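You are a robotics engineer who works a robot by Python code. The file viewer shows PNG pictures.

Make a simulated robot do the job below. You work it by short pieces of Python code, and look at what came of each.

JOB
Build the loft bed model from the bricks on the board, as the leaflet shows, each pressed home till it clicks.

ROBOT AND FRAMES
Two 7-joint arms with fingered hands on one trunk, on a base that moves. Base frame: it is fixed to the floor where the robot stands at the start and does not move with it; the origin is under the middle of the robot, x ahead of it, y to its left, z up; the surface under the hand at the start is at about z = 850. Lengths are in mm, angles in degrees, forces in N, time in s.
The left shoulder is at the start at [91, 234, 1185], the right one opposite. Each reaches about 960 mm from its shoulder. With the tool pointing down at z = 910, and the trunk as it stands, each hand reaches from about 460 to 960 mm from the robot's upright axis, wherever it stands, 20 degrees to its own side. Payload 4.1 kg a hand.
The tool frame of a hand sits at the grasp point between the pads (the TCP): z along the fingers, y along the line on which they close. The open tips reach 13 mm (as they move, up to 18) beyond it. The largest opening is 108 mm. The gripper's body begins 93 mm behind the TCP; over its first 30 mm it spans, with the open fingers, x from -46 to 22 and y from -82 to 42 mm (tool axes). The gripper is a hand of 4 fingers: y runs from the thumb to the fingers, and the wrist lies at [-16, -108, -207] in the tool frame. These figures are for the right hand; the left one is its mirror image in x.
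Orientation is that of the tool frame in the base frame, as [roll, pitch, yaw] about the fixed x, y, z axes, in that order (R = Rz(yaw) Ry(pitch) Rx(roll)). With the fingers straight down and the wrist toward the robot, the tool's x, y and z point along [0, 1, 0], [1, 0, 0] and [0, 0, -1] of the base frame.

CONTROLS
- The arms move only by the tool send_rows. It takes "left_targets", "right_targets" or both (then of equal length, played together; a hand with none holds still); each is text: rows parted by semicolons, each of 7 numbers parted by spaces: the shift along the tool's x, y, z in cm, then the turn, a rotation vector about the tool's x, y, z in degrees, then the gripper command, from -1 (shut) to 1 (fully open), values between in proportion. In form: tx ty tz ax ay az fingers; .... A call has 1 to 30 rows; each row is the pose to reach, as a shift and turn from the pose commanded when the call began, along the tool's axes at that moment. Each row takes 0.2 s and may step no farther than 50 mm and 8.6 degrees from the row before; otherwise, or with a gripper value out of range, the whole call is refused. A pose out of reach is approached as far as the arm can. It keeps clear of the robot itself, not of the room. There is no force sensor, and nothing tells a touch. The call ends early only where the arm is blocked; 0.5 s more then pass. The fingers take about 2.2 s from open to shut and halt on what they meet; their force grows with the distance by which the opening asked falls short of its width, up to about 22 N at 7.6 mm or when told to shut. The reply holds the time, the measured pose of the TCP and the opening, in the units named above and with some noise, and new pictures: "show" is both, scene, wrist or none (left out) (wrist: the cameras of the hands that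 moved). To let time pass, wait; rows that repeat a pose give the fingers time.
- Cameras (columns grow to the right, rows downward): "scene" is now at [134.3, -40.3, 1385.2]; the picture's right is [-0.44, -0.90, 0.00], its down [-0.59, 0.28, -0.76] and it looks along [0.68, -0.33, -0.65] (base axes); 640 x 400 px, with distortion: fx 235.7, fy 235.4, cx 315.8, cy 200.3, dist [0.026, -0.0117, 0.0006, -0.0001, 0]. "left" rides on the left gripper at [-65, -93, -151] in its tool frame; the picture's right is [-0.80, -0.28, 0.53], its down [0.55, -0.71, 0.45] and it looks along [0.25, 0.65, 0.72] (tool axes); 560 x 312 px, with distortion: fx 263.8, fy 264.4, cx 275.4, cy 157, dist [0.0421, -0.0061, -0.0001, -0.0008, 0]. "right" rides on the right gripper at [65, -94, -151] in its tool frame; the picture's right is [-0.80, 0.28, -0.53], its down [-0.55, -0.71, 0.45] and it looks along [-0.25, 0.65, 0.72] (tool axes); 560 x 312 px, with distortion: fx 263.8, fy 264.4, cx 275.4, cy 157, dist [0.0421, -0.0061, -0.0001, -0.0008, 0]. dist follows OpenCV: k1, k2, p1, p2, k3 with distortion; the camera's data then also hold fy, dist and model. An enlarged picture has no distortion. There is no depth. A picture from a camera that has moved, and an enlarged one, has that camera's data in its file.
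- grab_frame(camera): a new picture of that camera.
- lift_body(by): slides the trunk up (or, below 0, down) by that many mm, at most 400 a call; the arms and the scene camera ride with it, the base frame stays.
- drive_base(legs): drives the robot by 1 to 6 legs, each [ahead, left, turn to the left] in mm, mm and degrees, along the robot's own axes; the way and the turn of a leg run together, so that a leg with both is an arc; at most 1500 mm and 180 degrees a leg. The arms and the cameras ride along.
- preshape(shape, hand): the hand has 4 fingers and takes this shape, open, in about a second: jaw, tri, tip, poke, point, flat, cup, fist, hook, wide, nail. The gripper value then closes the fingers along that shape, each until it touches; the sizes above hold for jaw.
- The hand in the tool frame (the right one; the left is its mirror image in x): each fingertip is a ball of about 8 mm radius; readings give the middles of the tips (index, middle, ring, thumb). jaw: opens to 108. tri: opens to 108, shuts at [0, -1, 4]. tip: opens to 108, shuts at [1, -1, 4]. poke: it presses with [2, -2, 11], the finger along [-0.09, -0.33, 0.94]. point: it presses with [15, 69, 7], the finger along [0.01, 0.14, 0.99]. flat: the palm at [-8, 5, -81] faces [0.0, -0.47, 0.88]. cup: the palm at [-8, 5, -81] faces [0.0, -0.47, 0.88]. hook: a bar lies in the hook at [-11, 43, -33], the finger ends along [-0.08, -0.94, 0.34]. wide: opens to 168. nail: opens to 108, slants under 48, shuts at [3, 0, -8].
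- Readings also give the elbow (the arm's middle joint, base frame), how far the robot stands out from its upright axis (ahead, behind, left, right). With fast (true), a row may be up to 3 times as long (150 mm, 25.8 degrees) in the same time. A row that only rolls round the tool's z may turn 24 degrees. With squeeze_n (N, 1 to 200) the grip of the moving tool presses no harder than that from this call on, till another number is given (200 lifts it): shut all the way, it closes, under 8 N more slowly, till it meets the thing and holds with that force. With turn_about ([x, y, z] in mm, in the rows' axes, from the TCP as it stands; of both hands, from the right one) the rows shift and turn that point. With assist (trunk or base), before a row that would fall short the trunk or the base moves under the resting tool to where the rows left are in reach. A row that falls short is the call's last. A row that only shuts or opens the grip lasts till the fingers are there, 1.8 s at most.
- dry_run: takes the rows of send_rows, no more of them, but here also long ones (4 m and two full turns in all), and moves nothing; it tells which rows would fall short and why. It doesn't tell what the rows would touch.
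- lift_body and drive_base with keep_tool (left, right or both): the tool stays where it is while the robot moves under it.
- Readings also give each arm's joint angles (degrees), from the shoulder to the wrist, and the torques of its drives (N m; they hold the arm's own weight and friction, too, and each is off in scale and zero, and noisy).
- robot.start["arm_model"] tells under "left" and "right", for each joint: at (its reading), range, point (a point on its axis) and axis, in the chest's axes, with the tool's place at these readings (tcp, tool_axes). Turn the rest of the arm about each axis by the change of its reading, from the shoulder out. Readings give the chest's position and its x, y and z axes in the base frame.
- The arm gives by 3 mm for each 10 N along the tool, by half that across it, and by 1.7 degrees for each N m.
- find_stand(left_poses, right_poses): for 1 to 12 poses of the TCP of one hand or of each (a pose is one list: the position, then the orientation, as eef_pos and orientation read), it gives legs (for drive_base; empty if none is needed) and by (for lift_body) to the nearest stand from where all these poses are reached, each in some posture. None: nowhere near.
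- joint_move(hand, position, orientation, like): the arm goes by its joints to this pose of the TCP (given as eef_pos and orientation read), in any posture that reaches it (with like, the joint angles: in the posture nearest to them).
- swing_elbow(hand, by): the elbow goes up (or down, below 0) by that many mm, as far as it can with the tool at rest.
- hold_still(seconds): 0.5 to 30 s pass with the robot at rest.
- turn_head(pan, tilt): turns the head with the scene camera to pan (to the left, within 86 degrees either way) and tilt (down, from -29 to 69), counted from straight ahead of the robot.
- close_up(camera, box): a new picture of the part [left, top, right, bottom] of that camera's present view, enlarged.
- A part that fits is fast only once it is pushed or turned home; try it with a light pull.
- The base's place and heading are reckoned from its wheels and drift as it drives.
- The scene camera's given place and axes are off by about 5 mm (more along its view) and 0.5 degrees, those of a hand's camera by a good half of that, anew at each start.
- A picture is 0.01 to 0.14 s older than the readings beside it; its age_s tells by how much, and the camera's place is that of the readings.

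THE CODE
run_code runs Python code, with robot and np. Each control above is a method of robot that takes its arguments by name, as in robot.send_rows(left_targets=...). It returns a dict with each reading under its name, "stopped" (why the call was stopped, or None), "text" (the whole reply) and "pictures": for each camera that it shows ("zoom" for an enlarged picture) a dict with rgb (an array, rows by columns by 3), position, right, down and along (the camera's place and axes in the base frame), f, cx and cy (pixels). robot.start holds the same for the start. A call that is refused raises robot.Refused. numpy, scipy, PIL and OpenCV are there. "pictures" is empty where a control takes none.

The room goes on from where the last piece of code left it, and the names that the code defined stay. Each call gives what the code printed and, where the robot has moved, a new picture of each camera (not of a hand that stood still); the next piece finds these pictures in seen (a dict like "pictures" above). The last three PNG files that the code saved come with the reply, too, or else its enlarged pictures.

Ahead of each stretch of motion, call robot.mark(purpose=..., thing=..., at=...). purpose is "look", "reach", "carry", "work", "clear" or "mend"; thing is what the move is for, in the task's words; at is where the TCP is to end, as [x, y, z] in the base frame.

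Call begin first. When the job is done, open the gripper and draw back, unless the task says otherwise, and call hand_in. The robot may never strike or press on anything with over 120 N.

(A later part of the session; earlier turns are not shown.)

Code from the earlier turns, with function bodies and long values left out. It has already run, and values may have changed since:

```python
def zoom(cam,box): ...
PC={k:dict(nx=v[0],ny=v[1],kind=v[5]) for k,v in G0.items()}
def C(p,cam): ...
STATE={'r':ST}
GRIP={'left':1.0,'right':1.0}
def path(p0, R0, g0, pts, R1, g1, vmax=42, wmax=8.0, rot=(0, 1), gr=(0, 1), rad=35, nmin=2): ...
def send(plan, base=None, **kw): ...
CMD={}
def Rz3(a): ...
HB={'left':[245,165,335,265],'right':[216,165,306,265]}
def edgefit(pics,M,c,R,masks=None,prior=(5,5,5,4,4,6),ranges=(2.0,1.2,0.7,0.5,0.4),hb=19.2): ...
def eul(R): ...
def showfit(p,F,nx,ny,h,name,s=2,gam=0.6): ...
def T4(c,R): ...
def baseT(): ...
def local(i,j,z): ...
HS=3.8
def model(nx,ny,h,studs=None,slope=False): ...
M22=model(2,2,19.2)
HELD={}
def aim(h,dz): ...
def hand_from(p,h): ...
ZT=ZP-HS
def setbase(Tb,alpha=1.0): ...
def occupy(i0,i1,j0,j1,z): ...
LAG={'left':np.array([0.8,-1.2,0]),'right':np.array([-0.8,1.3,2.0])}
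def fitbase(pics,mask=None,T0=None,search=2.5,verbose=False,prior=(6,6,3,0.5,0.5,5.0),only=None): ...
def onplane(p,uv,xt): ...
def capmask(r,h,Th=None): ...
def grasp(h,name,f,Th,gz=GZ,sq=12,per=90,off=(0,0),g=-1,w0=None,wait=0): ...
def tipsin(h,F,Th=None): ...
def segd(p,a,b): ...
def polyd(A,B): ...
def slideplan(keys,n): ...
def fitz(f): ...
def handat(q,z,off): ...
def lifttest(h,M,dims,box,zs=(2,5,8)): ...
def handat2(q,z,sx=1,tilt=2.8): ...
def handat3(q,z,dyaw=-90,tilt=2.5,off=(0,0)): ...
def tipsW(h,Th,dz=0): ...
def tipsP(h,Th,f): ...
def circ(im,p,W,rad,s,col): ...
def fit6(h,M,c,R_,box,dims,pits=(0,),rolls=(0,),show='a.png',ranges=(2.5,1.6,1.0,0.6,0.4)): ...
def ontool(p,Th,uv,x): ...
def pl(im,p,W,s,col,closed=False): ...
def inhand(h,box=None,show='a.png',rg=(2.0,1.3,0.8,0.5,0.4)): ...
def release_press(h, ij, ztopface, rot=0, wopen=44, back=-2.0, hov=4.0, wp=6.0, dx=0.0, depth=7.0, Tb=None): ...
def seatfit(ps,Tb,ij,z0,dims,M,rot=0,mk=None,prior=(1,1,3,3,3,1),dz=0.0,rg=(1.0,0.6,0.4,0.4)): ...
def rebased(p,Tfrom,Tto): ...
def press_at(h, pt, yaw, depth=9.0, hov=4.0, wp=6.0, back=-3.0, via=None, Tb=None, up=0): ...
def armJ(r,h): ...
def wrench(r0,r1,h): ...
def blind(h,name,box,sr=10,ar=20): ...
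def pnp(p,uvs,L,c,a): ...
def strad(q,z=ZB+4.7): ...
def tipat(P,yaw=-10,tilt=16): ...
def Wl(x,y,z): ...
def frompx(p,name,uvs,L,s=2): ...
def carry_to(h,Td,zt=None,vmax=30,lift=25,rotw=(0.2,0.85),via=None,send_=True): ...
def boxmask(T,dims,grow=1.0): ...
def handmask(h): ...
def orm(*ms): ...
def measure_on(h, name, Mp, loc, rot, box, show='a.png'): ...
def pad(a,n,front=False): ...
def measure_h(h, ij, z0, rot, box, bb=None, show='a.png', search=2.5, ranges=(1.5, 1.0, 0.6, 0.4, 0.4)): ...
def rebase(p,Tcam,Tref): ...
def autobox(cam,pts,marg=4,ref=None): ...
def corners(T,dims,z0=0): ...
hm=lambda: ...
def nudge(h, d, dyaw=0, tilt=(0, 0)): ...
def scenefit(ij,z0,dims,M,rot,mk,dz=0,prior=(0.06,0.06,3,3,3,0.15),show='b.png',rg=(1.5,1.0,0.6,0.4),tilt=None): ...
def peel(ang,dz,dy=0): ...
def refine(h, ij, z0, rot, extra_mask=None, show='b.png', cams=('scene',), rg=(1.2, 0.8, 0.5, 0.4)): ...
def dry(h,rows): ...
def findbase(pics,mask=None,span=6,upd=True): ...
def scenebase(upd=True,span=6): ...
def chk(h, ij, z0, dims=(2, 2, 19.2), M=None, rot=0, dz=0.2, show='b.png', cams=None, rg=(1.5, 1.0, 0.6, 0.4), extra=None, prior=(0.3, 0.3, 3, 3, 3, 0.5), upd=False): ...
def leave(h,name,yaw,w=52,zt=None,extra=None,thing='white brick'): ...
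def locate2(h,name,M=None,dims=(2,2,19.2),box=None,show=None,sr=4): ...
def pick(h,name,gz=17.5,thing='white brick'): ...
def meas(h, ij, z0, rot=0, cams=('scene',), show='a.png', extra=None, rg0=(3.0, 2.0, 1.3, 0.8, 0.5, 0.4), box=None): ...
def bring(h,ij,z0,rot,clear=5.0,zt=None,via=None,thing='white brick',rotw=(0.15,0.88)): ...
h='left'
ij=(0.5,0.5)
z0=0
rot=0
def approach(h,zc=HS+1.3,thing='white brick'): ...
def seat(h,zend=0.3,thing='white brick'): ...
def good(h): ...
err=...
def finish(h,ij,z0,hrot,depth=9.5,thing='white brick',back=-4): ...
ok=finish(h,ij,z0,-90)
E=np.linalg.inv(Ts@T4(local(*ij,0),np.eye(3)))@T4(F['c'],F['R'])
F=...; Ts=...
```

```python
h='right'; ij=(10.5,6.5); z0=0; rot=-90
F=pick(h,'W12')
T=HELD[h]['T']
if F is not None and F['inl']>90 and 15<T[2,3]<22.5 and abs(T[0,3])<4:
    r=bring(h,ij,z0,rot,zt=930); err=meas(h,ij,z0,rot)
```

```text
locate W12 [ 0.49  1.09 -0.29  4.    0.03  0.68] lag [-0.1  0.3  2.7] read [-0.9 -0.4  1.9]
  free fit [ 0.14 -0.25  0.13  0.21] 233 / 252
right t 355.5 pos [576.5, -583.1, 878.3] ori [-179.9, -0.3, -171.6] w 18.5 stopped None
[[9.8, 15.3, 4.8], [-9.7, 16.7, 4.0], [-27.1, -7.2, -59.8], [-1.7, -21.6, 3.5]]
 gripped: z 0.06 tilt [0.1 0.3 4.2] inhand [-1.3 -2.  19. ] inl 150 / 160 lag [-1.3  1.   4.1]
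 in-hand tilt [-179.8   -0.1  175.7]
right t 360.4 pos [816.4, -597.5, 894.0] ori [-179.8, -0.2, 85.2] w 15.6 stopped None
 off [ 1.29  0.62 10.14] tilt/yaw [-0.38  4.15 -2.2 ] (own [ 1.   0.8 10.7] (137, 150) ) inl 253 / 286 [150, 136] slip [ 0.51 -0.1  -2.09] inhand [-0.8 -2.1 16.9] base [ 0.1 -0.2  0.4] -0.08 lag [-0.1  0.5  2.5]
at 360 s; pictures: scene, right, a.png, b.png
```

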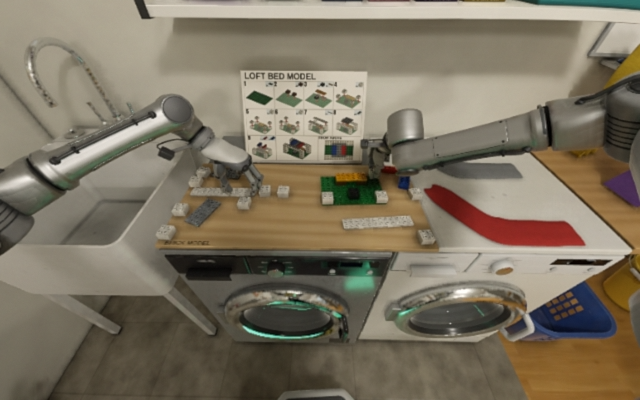

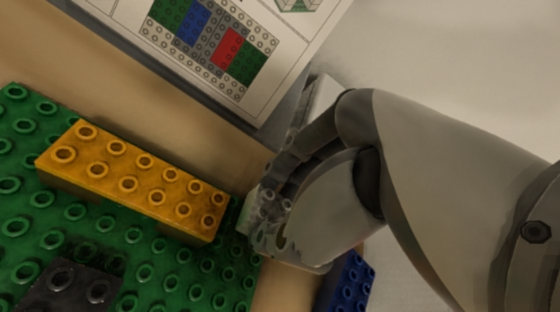

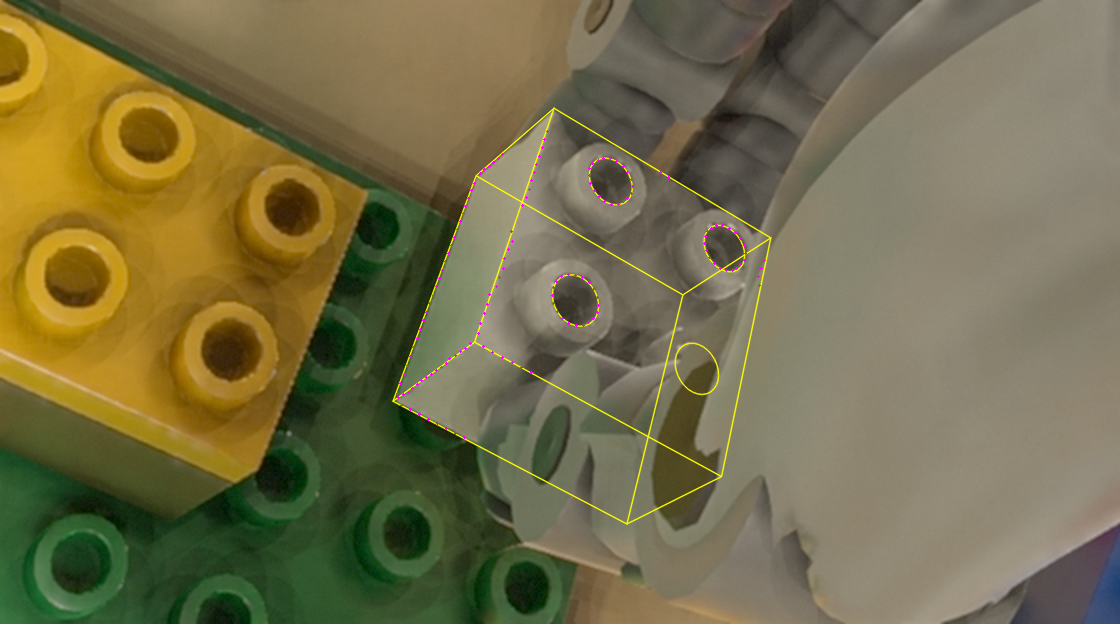

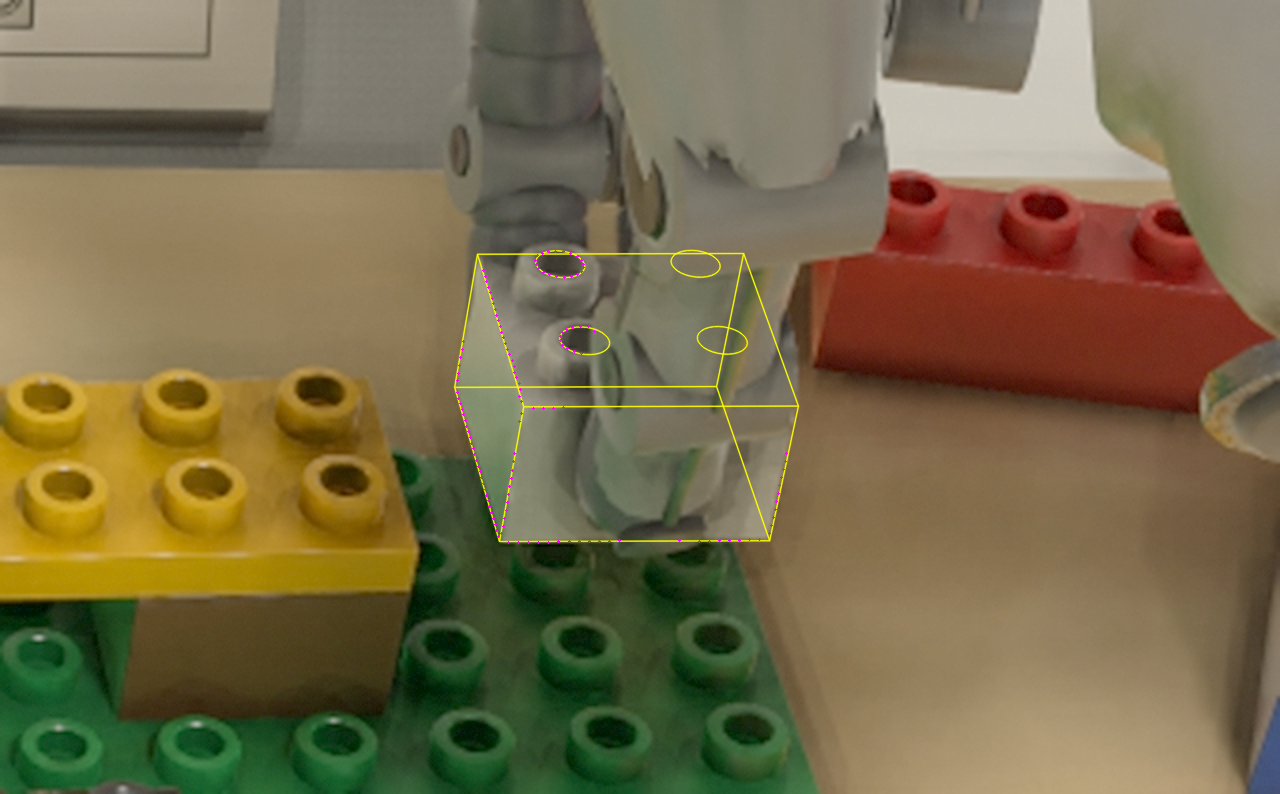

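```python
def setdown(h,ij,z0,rot,hrot,thing='white brick',cams=('scene',)):
    r=approach(h,thing=thing); err=meas(h,ij,z0,rot,show=None,cams=cams)
    if not(good(h) and np.hypot(*err[:2])<1.6): print('check before seating'); return None
    r=seat(h,thing=thing); err=meas(h,ij,z0,rot,cams=cams)
    if not(err[2]<3.55 and np.hypot(*err[:2])<1.0): print('not engaged?'); return None
    return finish(h,ij,z0,hrot,thing=thing)
def finish(h,ij,z0,hrot,depth=9.5,thing='white brick',back=-4):
    Tb=HELD[h]['Tb'].copy(); Tb[2,3]=ZT; setbase(Tb); r0=STATE['r']
    robot.mark(purpose='work',thing=thing,at=((Tb@np.r_[local(*ij,z0+19.2+HS+11),1])[:3]).tolist())
    r=release_press(h,ij,z0+19.2,rot=hrot,depth=depth,back=back,Tb=Tb)
    F,Tc=chk(h,ij,z0,prior=(0.1,0.1,3,3,3,0.3)); B=baseT(); E=np.linalg.inv(B@T4(local(*ij,z0),np.eye(3)))@T4(F['c'],F['R']); e=np.r_[E[:3,3],eul(E[:3,:3])]
    return bool(e[2]+16*np.radians(abs(e[3:5]).sum())<0.35 and F['inl']>80)
ok=setdown(h,ij,z0,rot,0); print(ok)
```

```text
right t 361.3 pos [812.8, -599.2, 888.7] ori [176.2, -0.3, 87.5] w 15.5 stopped None
 off [-0.52 -0.28  5.02] tilt/yaw [-0.46  0.13 -0.05] (own [-0.6 -0.3  5.3] (140, 152) ) inl 255 / 287 [153, 134] slip [-0.07  0.08  0.1 ] inhand [-0.9 -2.1 17. ] base [-0.5  0.3  0.6] -0.02 lag [-1.1  0.7  2.4]
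right t 362.6 pos [813.9, -600.2, 888.3] ori [176.2, -0.8, 87.4] w 16.0 stopped None
 off [0.02 0.06 3.13] tilt/yaw [-0.21  0.64 -0.04] (own [-0.2  0.2  3.5] (143, 150) ) inl 265 / 284 [151, 133] slip [-0.14 -0.07 -0.4 ] inhand [-1.  -2.1 16.6] base [-1.  -1.  -0.4] -0.21 lag [-1.7 -0.3  4. ]
right t 367.3 pos [810.3, -602.8, 901.9] ori [179.5, -0.1, 89.0] w 7.9 stopped None
[[7.7, 7.3, 2.0], [-9.7, 7.2, 1.4], [-26.5, -7.5, -64.6], [1.5, -6.3, 1.0]] force ~ 29
 seat (10.5, 6.5) [ 0.07 -0.12 -0.29] tilt/yaw [-0.16  0.29 -0.03] inl 318 / 356 sd [0.04 0.03 0.07 0.1  0.12 0.07]
  base moved {'right': ([0.4, 0.9, -0.5], np.float64(0.14)), 'scene': ([1.2, 0.6, 0.2], np.float64(0.19))}
True
at 367 s; pictures: scene, right, a.png, b.png
```

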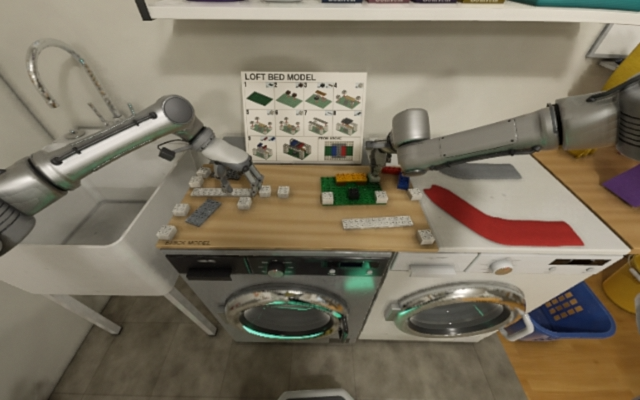

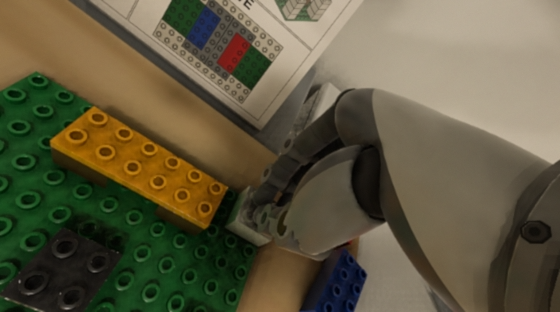

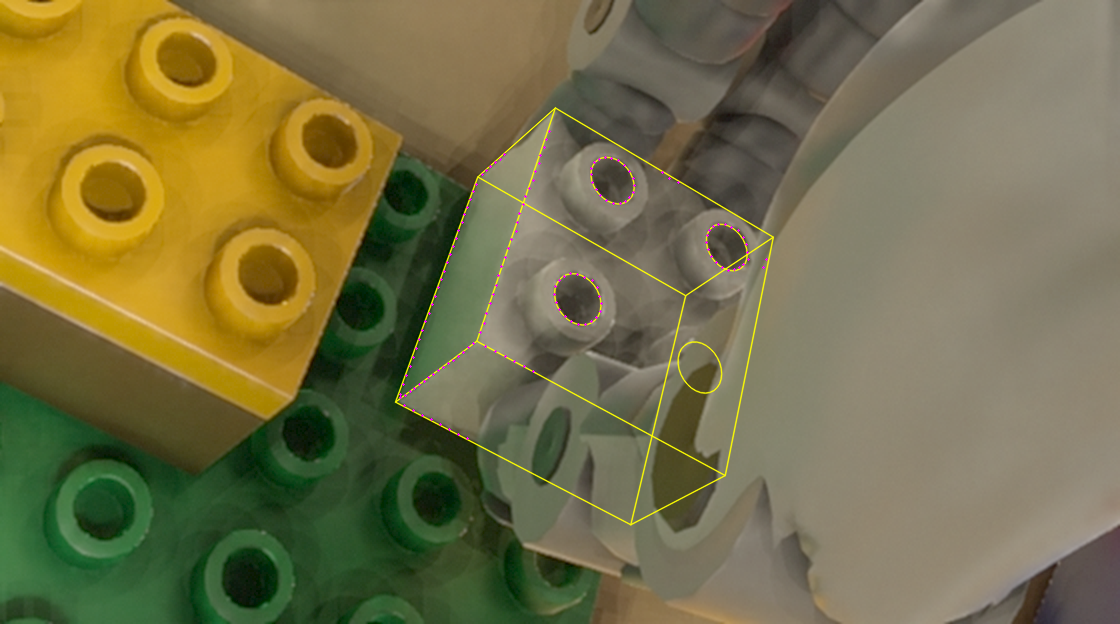

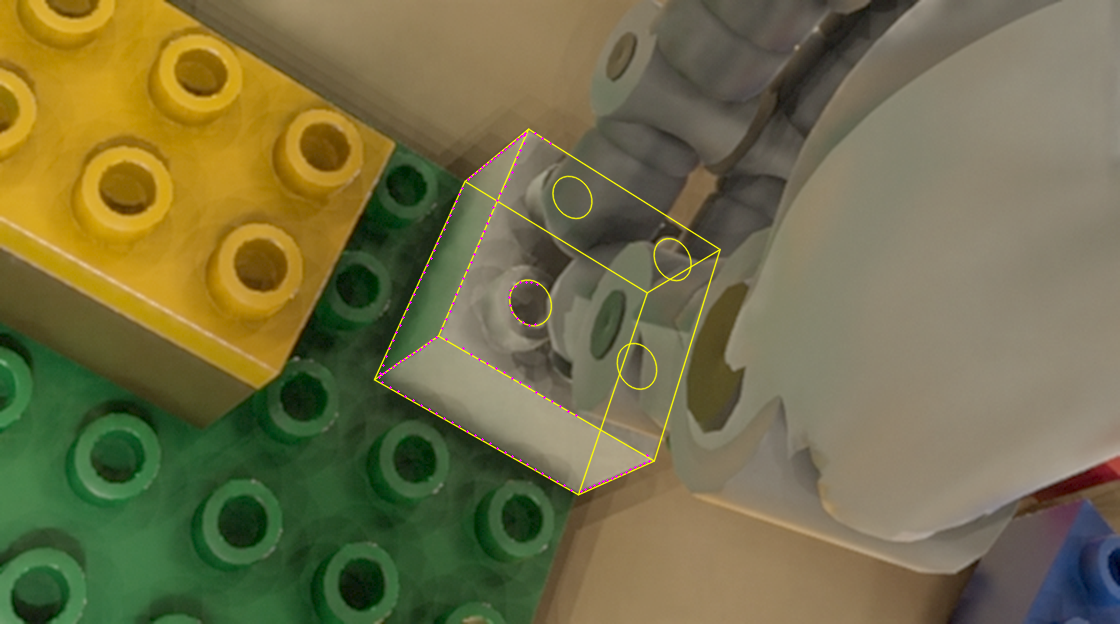

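```python
occupy(10,11,6,7,19.2); r=leave('right','W11',PC['W11']['a']+90,zt=942); T,s2=scenebase()
F,Ts=scenefit((10.5,6.5),0,(2,2,19.2),M22,0,capmask(STATE['r'],'right'),dz=0.0,show=None)
def fetch(h,name,ij,z0,rot,zt,via=None,gz=17.5,**kw):
    F=pick(h,name,gz=gz)
    if F is None: return False
    T=HELD[h]['T']
    if not(F['inl']>90 and 15<T[2,3]<22.5 and abs(T[0,3])<4): print('odd grip'); return False
    Tk=T.copy(); HELD[h]['T']=T4([0,0,-1.2],np.eye(3))@T   # it rides up a little once it is lifted
    r=bring(h,ij,z0,rot,zt=zt,via=via,**kw)
    if r is None: HELD[h]['T']=Tk; return False
    err=meas(h,ij,z0,rot); H=HELD[h]; return bool(H['q']>0.8 and H['nq']>60 and np.linalg.norm(H['slip'])<3)
h='left'; ij=(0.5,6.5); z0=0; rot=90
ok=fetch(h,'W6',ij,z0,rot,928); print(ok)
```

```text
right t 371.6 pos [571.0, -679.9, 922.9] ori [179.9, 0.1, -177.5] w 48.6 stopped None
 base 82 [ 765.8 -521.   868.1] [ 0.03 -0.06 -0.49] moved [0.9 0.6 0.3]
 seat (10.5, 6.5) [-0.02 -0.06 -0.13] tilt/yaw [-0.11  0.07 -0.04] inl 246 / 283 sd [0.06 0.03 0.06 0.1  0.14 0.07]
 locate W6 [-1.83 -1.28 -0.16  4.    0.1   0.7 ] lag [-0.7 -2.2  0.5] read [ 0.7 -2.1  1.1]
  free fit [-0.01  0.44  0.52  0.  ] 238 / 262
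left t 374.3 pos [712.7, -193.8, 877.7] ori [180.0, 0.4, -4.9] w 28.2 stopped None
[[-8.5, 21.4, 4.3], [9.4, 21.0, 4.7], [27.1, -7.0, -62.8], [0.7, -22.2, 2.9]]
 gripped: z 0.8 tilt [ 1.  -1.   1.4] inhand [ 0.9  0.6 16.1] inl 164 / 186 lag [-0.7 -2.1 -0.5]
 in-hand tilt [-179.1    1.3   -1.2]
left t 379.5 pos [813.2, -442.2, 891.0] ori [179.2, 1.2, 88.1] w 24.7 stopped None
 off [ 0.46 -0.3   6.15] tilt/yaw [-0.18  0.17  0.31] (own [ 0.2 -0.4  6.5] (168, 180) ) inl 191 / 218 [176, 42] slip [0.07 0.06 1.2 ] inhand [ 1.   0.6 16.1] base [ 0.4 -0.1 -0.9] 0.03 lag [-0.1 -1.3 -1.5]
True
at 380 s; pictures: scene, right, left, a.png, b.png
```

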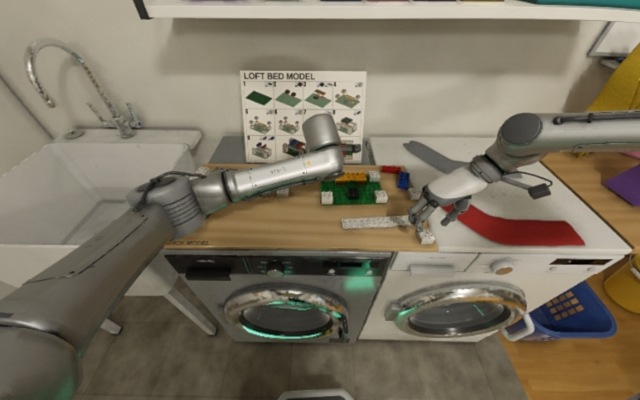

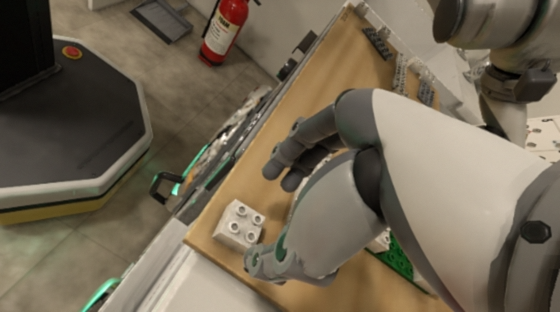

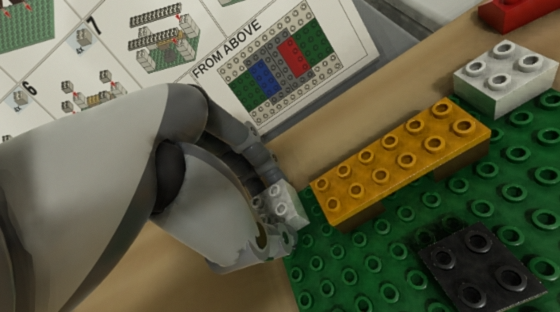

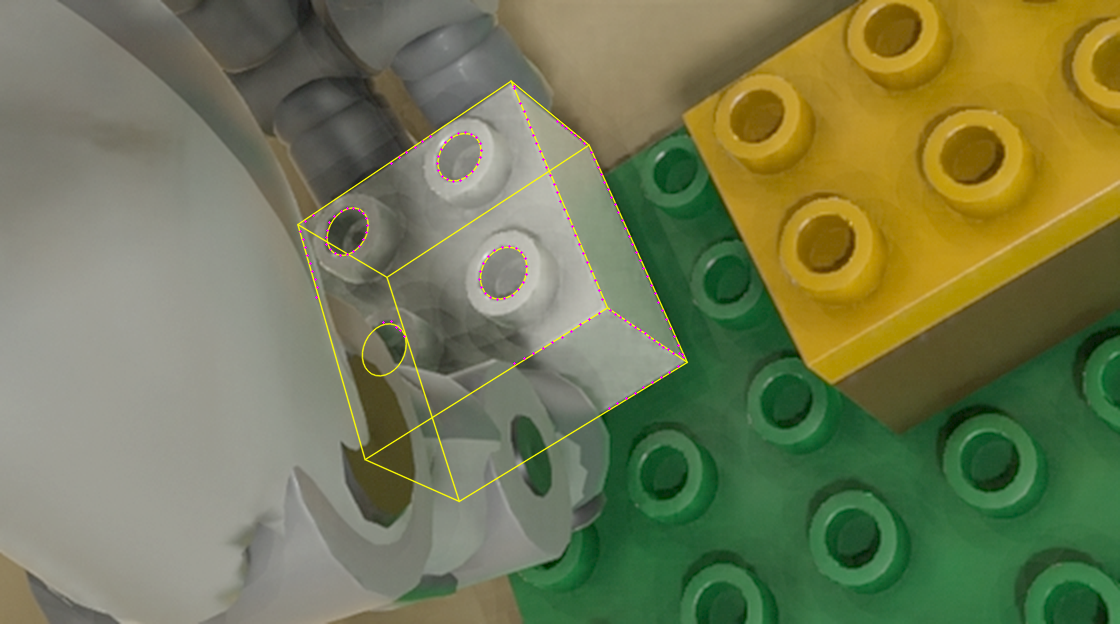

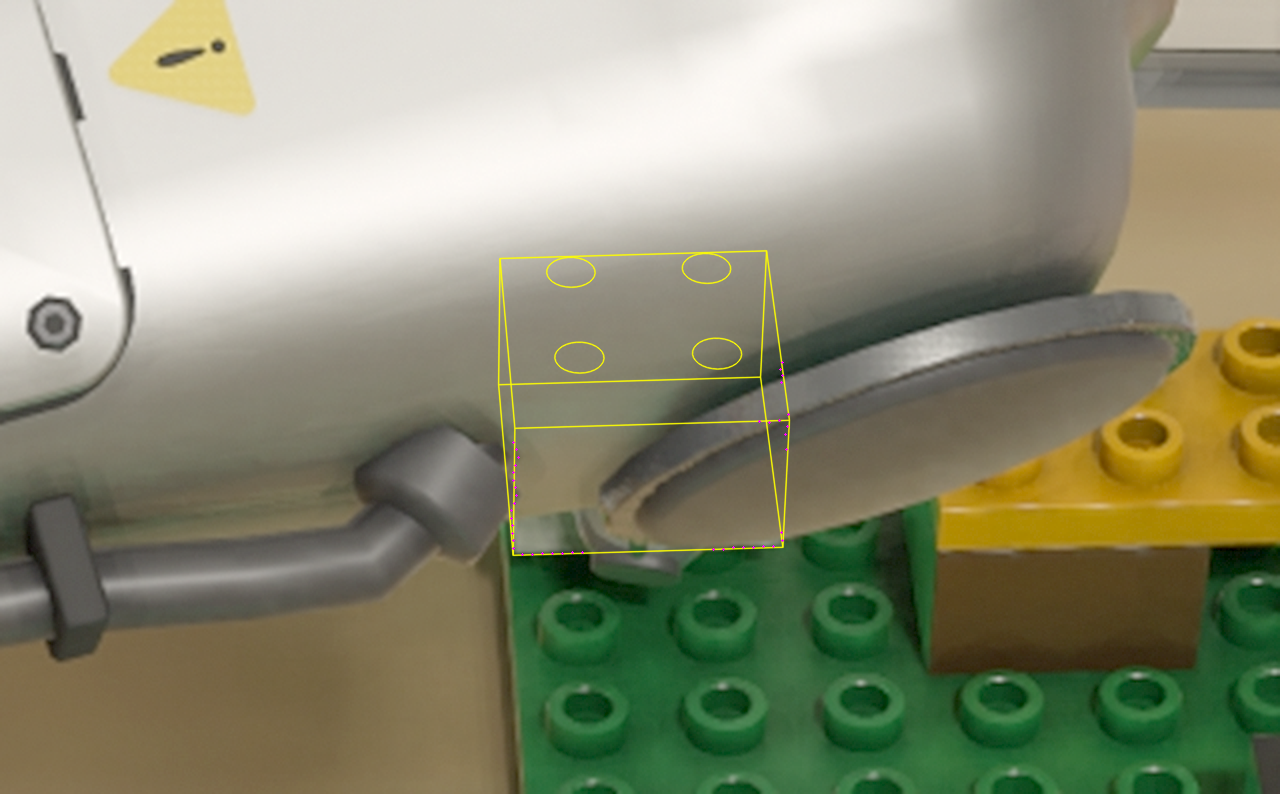

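```python
r=seat(h,zend=0.8); err=meas(h,ij,z0,rot,cams=())
```

```text
left t 380.8 pos [814.6, -442.1, 887.6] ori [178.7, 1.1, 88.2] w 25.0 stopped None
 off [-0.12 -0.08  3.62] tilt/yaw [-0.15 -0.42 -0.06] (own [-0.1 -0.1  3.6] (170, 173) ) inl 170 / 173 [173] slip [-0.26 -0.15 -0.34] inhand [ 0.7  0.5 15.7] base [-0.2 -0.4  1.5] -0.1 lag [-0.2 -1.4  2.9]
at 381 s; pictures: scene, left, a.png, b.png
```

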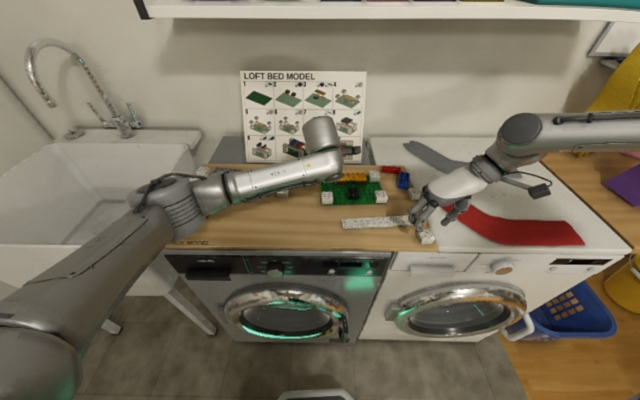

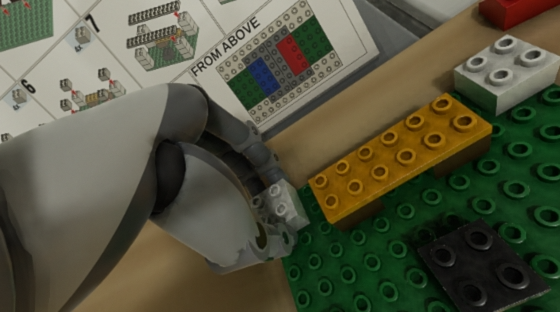

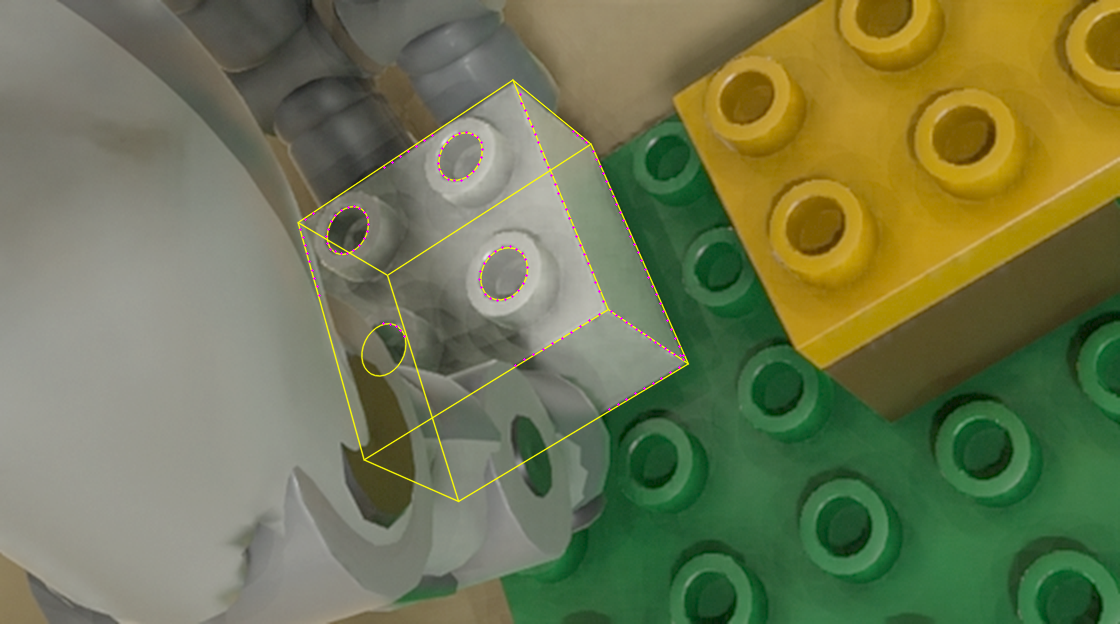

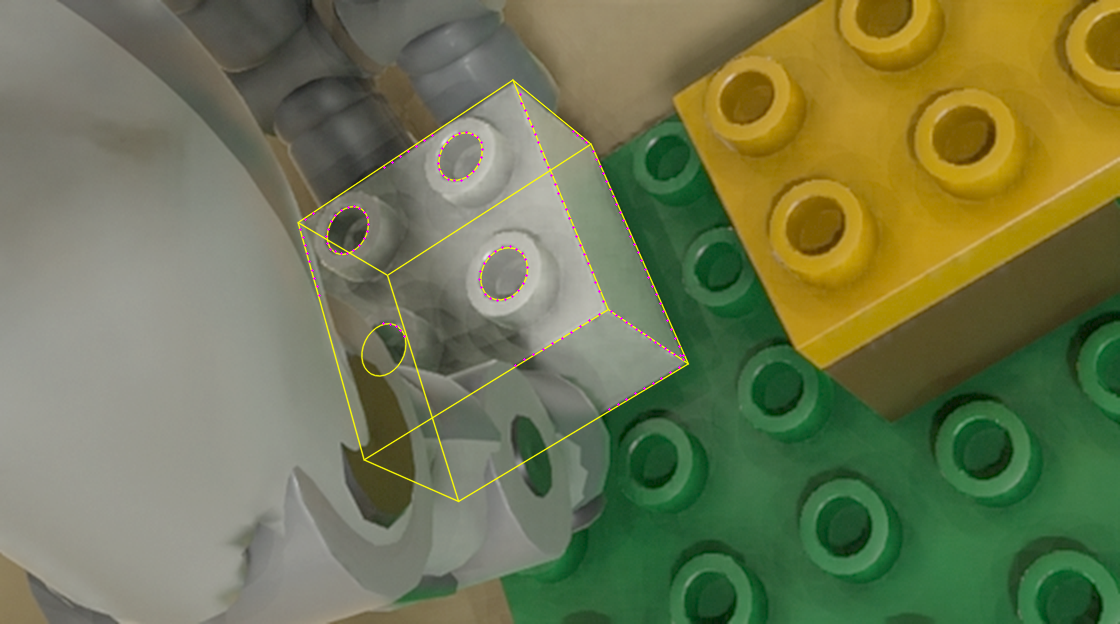

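```python
def finish(h,ij,z0,hrot,depth=9.5,thing='white brick',back=-4,cams=None):
    Tb=HELD[h]['Tb'].copy(); Tb[2,3]=ZT; setbase(Tb); r0=STATE['r']
    robot.mark(purpose='work',thing=thing,at=((Tb@np.r_[local(*ij,z0+19.2+HS+11),1])[:3]).tolist())
    r=release_press(h,ij,z0+19.2,rot=hrot,depth=depth,back=back,Tb=Tb)
    F,Tc=chk(h,ij,z0,prior=(0.08,0.08,3,3,3,0.3),cams=cams); B=baseT(); E=np.linalg.inv(B@T4(local(*ij,z0),np.eye(3)))@T4(F['c'],F['R']); e=np.r_[E[:3,3],eul(E[:3,:3])]
    return bool(e[2]+16*np.radians(abs(e[3:5]).sum())<0.4 and F['inl']>80)
ok=finish(h,ij,z0,0,cams=(h,)); print(ok)
```

```text
left t 385.3 pos [811.3, -441.9, 901.5] ori [179.4, 0.4, 89.5] w 5.9 stopped None
[[-9.2, 6.1, 1.7], [9.3, 7.9, 2.2], [26.4, -8.1, -59.8], [-0.3, -12.2, 4.7]] force ~ 27
 seat (0.5, 6.5) [ 0.03 -0.02 -0.47] tilt/yaw [0.18 0.51 0.06] inl 121 / 127 sd [0.07 0.05 0.17 0.14 0.21 0.1 ]
  base moved {'left': ([0.3, 0.9, -0.6], np.float64(0.09))}
True
at 385 s; pictures: scene, left, b.png
```

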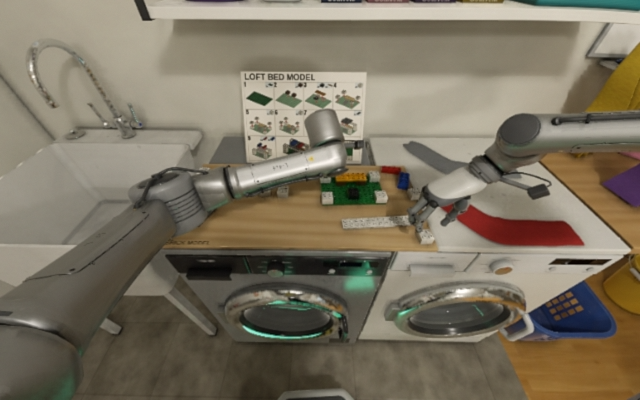

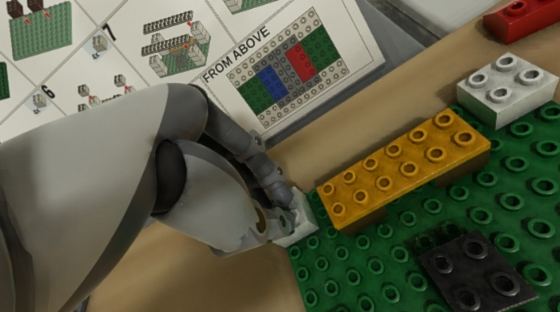

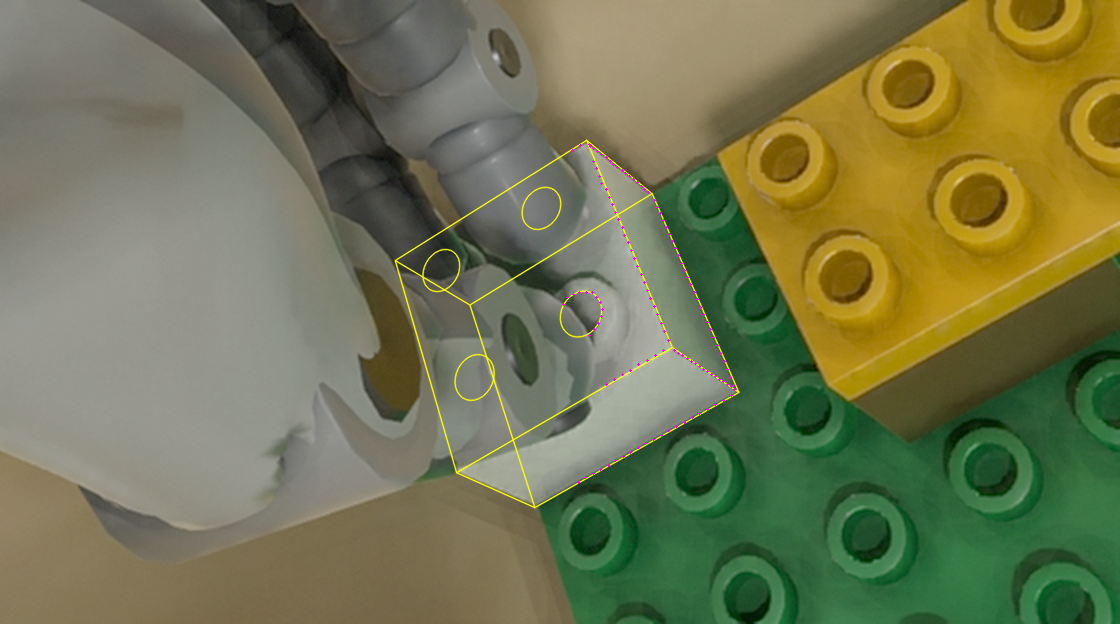

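```python
occupy(0,1,6,7,19.2); r=leave('left','W3',PC['W3']['a'],zt=945); T,s2=scenebase()
F,Ts=scenefit((0.5,6.5),0,(2,2,19.2),M22,0,capmask(STATE['r'],'left'),dz=0.0,show=None)
h='right'; ij=(10.5,0.5); z0=19.2; rot=0
ok=fetch(h,'W11',ij,z0,rot,935); print(ok)
```

```text
left t 389.8 pos [697.2, -19.4, 922.4] ori [-179.9, 0.2, 86.3] w 50.5 stopped None
 base 81 [ 769.4 -521.7  868.1] [ 0.02 -0.07 -1.75] moved [ 3.7 -0.3  0.3]
 seat (0.5, 6.5) [-0.01  0.   -0.19] tilt/yaw [-0.08  0.28  0.01] inl 197 / 241 sd [0.06 0.04 0.06 0.12 0.14 0.09]
 locate W11 [-0.29  0.3  -0.05  4.    0.04  0.68] lag [-0.5  0.7  1.6] read [-0.   1.1  2.1]
  free fit [ 0.52  0.62 -1.32  0.24] 221 / 253
right t 392.4 pos [570.5, -680.9, 878.0] ori [-180.0, -0.1, -177.0] w 26.8 stopped None
[[10.4, 20.0, 5.8], [-8.6, 20.5, 3.5], [-27.4, -7.4, -60.6], [-0.6, -22.0, 2.8]]
 gripped: z 0.75 tilt [-1.   0.2  1. ] inhand [-0.2  0.2 17.1] inl 161 / 174 lag [-0.6  1.3  2.9]
 in-hand tilt [178.8  -0.3 179.1]
right t 394.9 pos [717.3, -600.2, 911.5] ori [178.8, 0.0, 177.6] w 24.9 stopped None
 off [ 0.54 -1.22  7.84] tilt/yaw [0.59 0.05 0.01] (own [ 1.  -0.3  6.2] (170, 175) ) inl 330 / 403 [181, 222] slip [0.05 0.15 0.66] inhand [-0.2  0.4 16.6] base [-2.3  1.4  1.1] -0.08 lag [-2.3  1.6  1.8]
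True
at 395 s; pictures: scene, right, left, a.png, b.png
```

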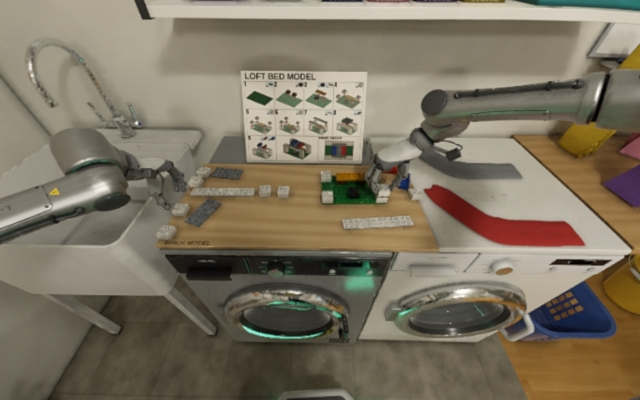

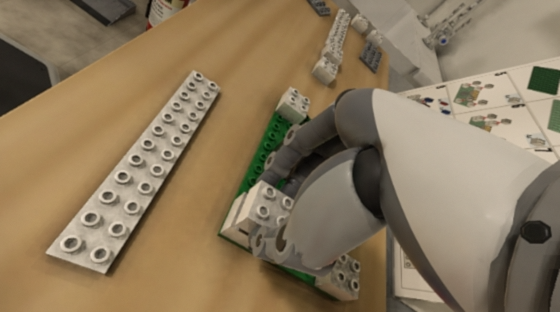

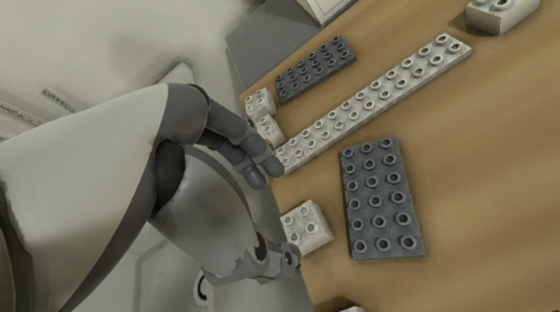

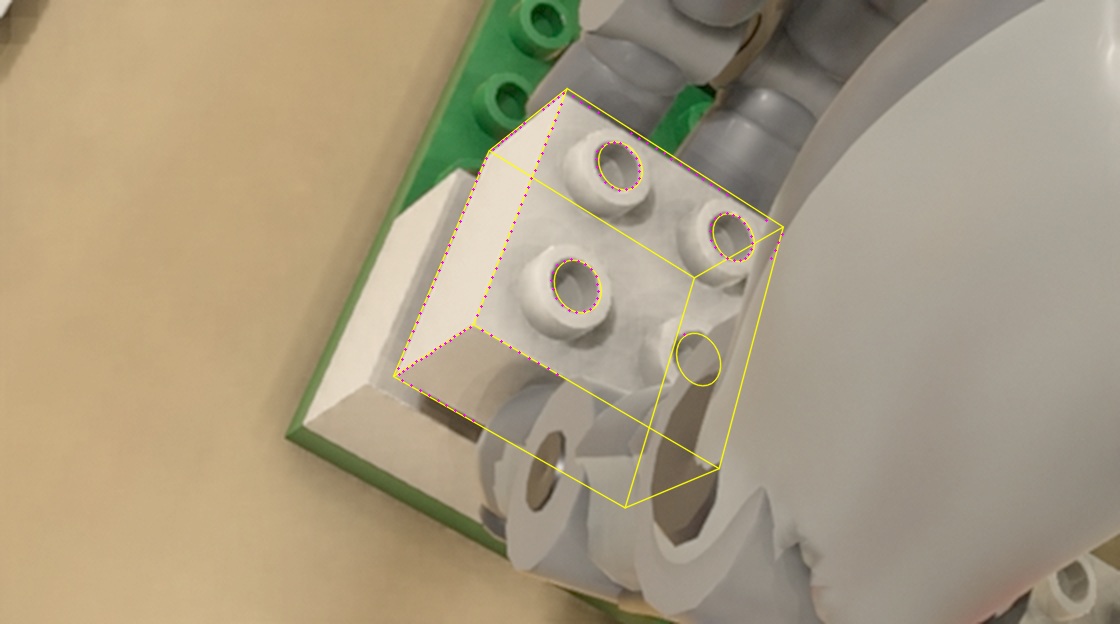

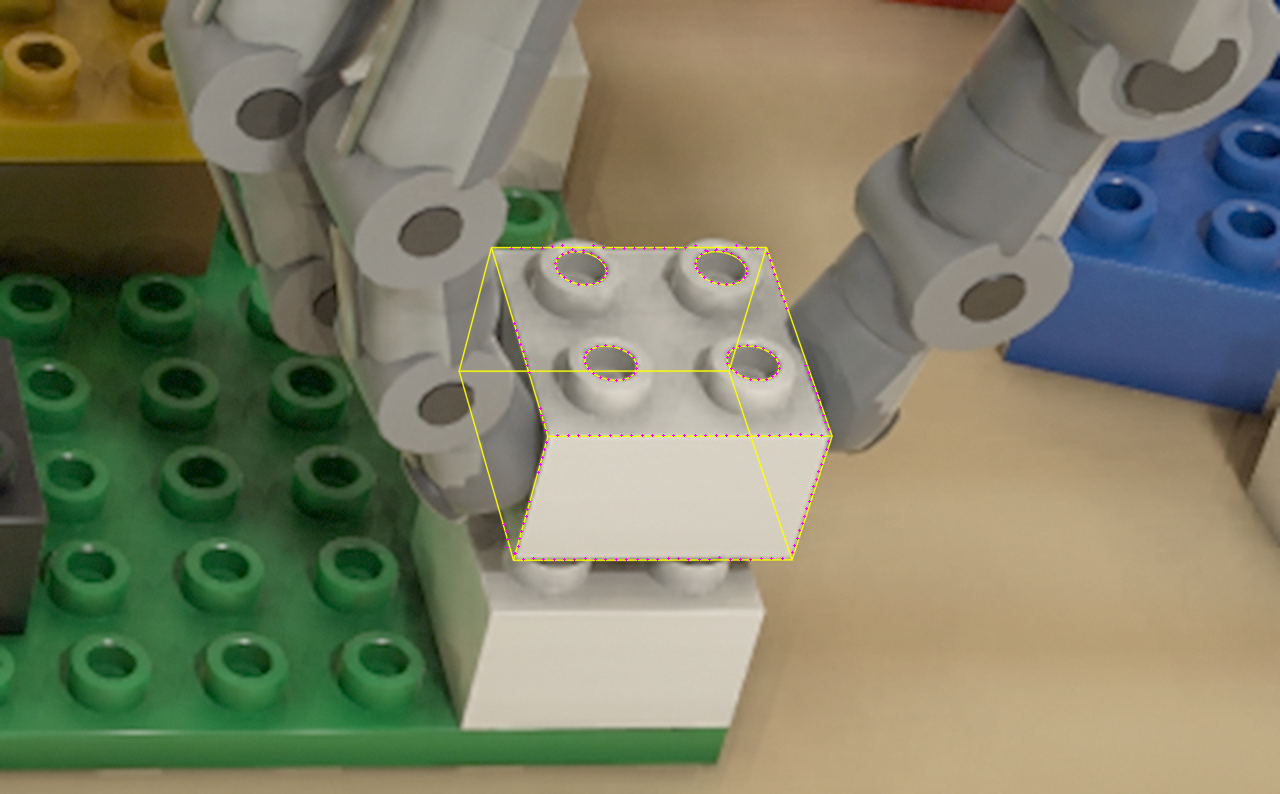

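```python
PLACED=[((5.5,3.5),-6.4,(8,12,6.4),0),((3.5,5.5),0,(2,2,19.2),0),((7.5,5.5),0,(2,2,19.2),0),((5.5,1.5),0,(2,2,19.2),0),((5.5,5.5),19.2,(6,2,6.4),90)]+[((i,j),0,(2,2,19.2),0) for i in(0.5,10.5) for j in(0.5,6.5)]
_MC={}
def bodymask(T,dims,grow=-0.35):
    Ti=np.linalg.inv(T); lo=np.array([-dims[0]*8-grow,-dims[1]*8-grow,-grow]); hi=np.array([dims[0]*8+grow,dims[1]*8+grow,dims[2]+grow])
    def m(p,W):
        o=(Ti@np.r_[p['position'],1])[:3]; d=W@Ti[:3,:3].T+Ti[:3,3]-o; d=np.where(abs(d)<1e-9,1e-9,d)
        t1=(lo-o)/d; t2=(hi-o)/d; tn=np.minimum(t1,t2).max(1); tf=np.maximum(t1,t2).min(1); return (tn<tf)&(tn<1)
    return m
def allmodel():
    out=[]
    for ij_,z_,d_,r_ in PLACED:
        if d_ not in _MC: _MC[d_]=model(*d_)
        M=_MC[d_].copy(); R=Rz3(r_); M[:,:3]=M[:,:3]@R.T+local(*ij_,z_)
        for k in(3,6,9): M[:,k:k+3]=M[:,k:k+3]@R.T
        out.append(M[::2] if d_[1]==12 else M)
    return np.vstack(out)
def builtmask(Tb): return orm(*[bodymask(Tb@T4(local(*ij_,z_),Rz3(r_)),d_) for ij_,z_,d_,r_ in PLACED])
def fitbase2(pics,mask,T,near=None,rad=90):
    M=allmodel()
    if near is not None: M=M[(np.linalg.norm(M[:,:2]-near[:2],axis=1)<rad)|(M[:,12]==1)]
    mk=orm(mask,builtmask(T)); W=M[:,:3]@T[:3,:3].T+T[:3,3]; M=M[~mk(pics[0],W)]
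    F=edgefit(pics,M,T[:3,3],T[:3,:3],None,prior=(3,3,3,0.6,0.6,1.5),ranges=(1.0,0.6,0.4),hb=0); return T4(F['c'],F['R']),F
import time
def meas(h,ij,z0,rot=0,cams=('scene',),show='a.png',extra=None,rg0=(3.0,2.0,1.3,0.8,0.5,0.4),box=None):
    # all pictures first (a held brick may creep), then: piece in the hand, model so far, joint fit
    H=HELD[h]; r=STATE['r']; B=baseT(); o='left' if h=='right' else 'right'
    ps=[C(zoom(h,b),h) for b in (box or [HB[h]])]; Th=hand_from(ps[0],h); T0=Th@H['T']
    ref=C(robot.grab_frame(camera=h)['pictures'][h],h); bx=autobox(h,corners(B,(8,12,max(0,z0))),1,ref)
    w,hh=bx[2]-bx[0],bx[3]-bx[1]
    bb=[[bx[0],bx[1],bx[2],bx[1]+hh*3//5],[bx[0],bx[1]+hh*2//5,bx[2],bx[3]]] if w<1.8*hh else [bx]
    pb=[C(zoom(h,b),h) for b in bb]; oth={}
    for cam in cams:
        ref=C(robot.grab_frame(camera=cam)['pictures'][cam],cam)
        oth[cam]=[C(zoom(cam,autobox(cam,corners(T0,H['dims'],-25),6 if cam=='scene' else 22,ref)),cam),C(zoom(cam,autobox(cam,corners(B,(8,12,max(20,z0))),1,ref)),cam)]
    mk=orm(capmask(r,h,Th),capmask(r,o)); mk=orm(mk,extra(Th)) if extra else mk
    F=edgefit(ps,H['M'],T0[:3,3],T0[:3,:3],[mk]*len(ps),ranges=rg0,hb=H['dims'][2]); Tp=T4(F['c'],F['R']); q1=(F['inl'],F['n'])
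    m3=orm(mk,boxmask(Tp,H['dims'])); near=local(*ij,z0)
    Tb=fitbase(ps+pb,m3,search=4.5)
    if Tb is None: Tb=findbase(ps+pb,m3,5,upd=False)
    Tb,Fb=fitbase2(ps+pb,m3,Tb,near); pics=list(ps); qb=[(Fb['inl'],Fb['n'])]
    for cam,pp in oth.items():
        Ts=fitbase(pp,m3,search=4.5)
        if Ts is None: Ts=fitbase(pp,m3,T0=Tb,search=4.5)
        if Ts is not None: Ts,Fs=fitbase2(pp,m3,Ts,near); pics.append(rebase(pp[0],Ts,Tb)); qb.append((Fs['inl'],Fs['n']))
        else: print(' no base fit in',cam)
    G=edgefit(pics,H['M'],F['c'],F['R'],[orm(mk,builtmask(Tb))]*len(pics),ranges=(1.2,0.8,0.5,0.4),hb=H['dims'][2]); Tj=T4(G['c'],G['R'])
    Tn=np.linalg.inv(Th)@Tp; slip=Tn[:3,3]-H['T'][:3,3]; H['T']=Tn
    Ei=np.linalg.inv(Tb@T4(local(*ij,z0),np.eye(3))); E=Ei@Tj; err=np.r_[E[:3,3],eul(E[:3,:3]@Rz3(-rot))]
    print(' off',err[:3].round(2),'tilt/yaw',err[3:].round(2),'(own',(Ei@Tp)[:3,3].round(1),q1,') inl',G['inl'],'/',G['n'],[len(d[1]) for d in G['data']],'model',qb,'slip',slip.round(2),'inhand',Tn[:3,3].round(1),'base',(Tb[:3,3]-B[:3,3]).round(1),round(eul(Tb[:3,:3])[2]-PC['BASE']['a'],2),'lag',(Th[:3,3]-CMD[h][0]).round(1))
    if show: showfit(ps[0],G,*H['dims'],show); showfit(pics[-1],G,*H['dims'],'b.png')
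    H.update(Tp=Tj,Td=Tb@T4(local(*ij,z0),Rz3(rot)),err=err,Tb=Tb,F=F,ps=ps,Th=Th,slip=slip,q=q1[0]/max(1,q1[1]),nq=q1[1]); return err
t0=time.time(); err=meas(h,ij,z0,rot); print(time.time()-t0)
```

```text
off [ 0.5  -1.21  7.84] tilt/yaw [ 0.52 -0.27  0.14] (own [ 0.6 -1.1  7.5] (169, 174) ) inl 358 / 379 [173, 206] model [(776, 824), (1824, 1990)] slip [0. 0. 0.] inhand [-0.2  0.4 16.6] base [-2.   2.3  0.1] -0.02 lag [-2.3  1.6  1.8]
25.779064655303955
at 395 s; pictures: a.png, b.png
```

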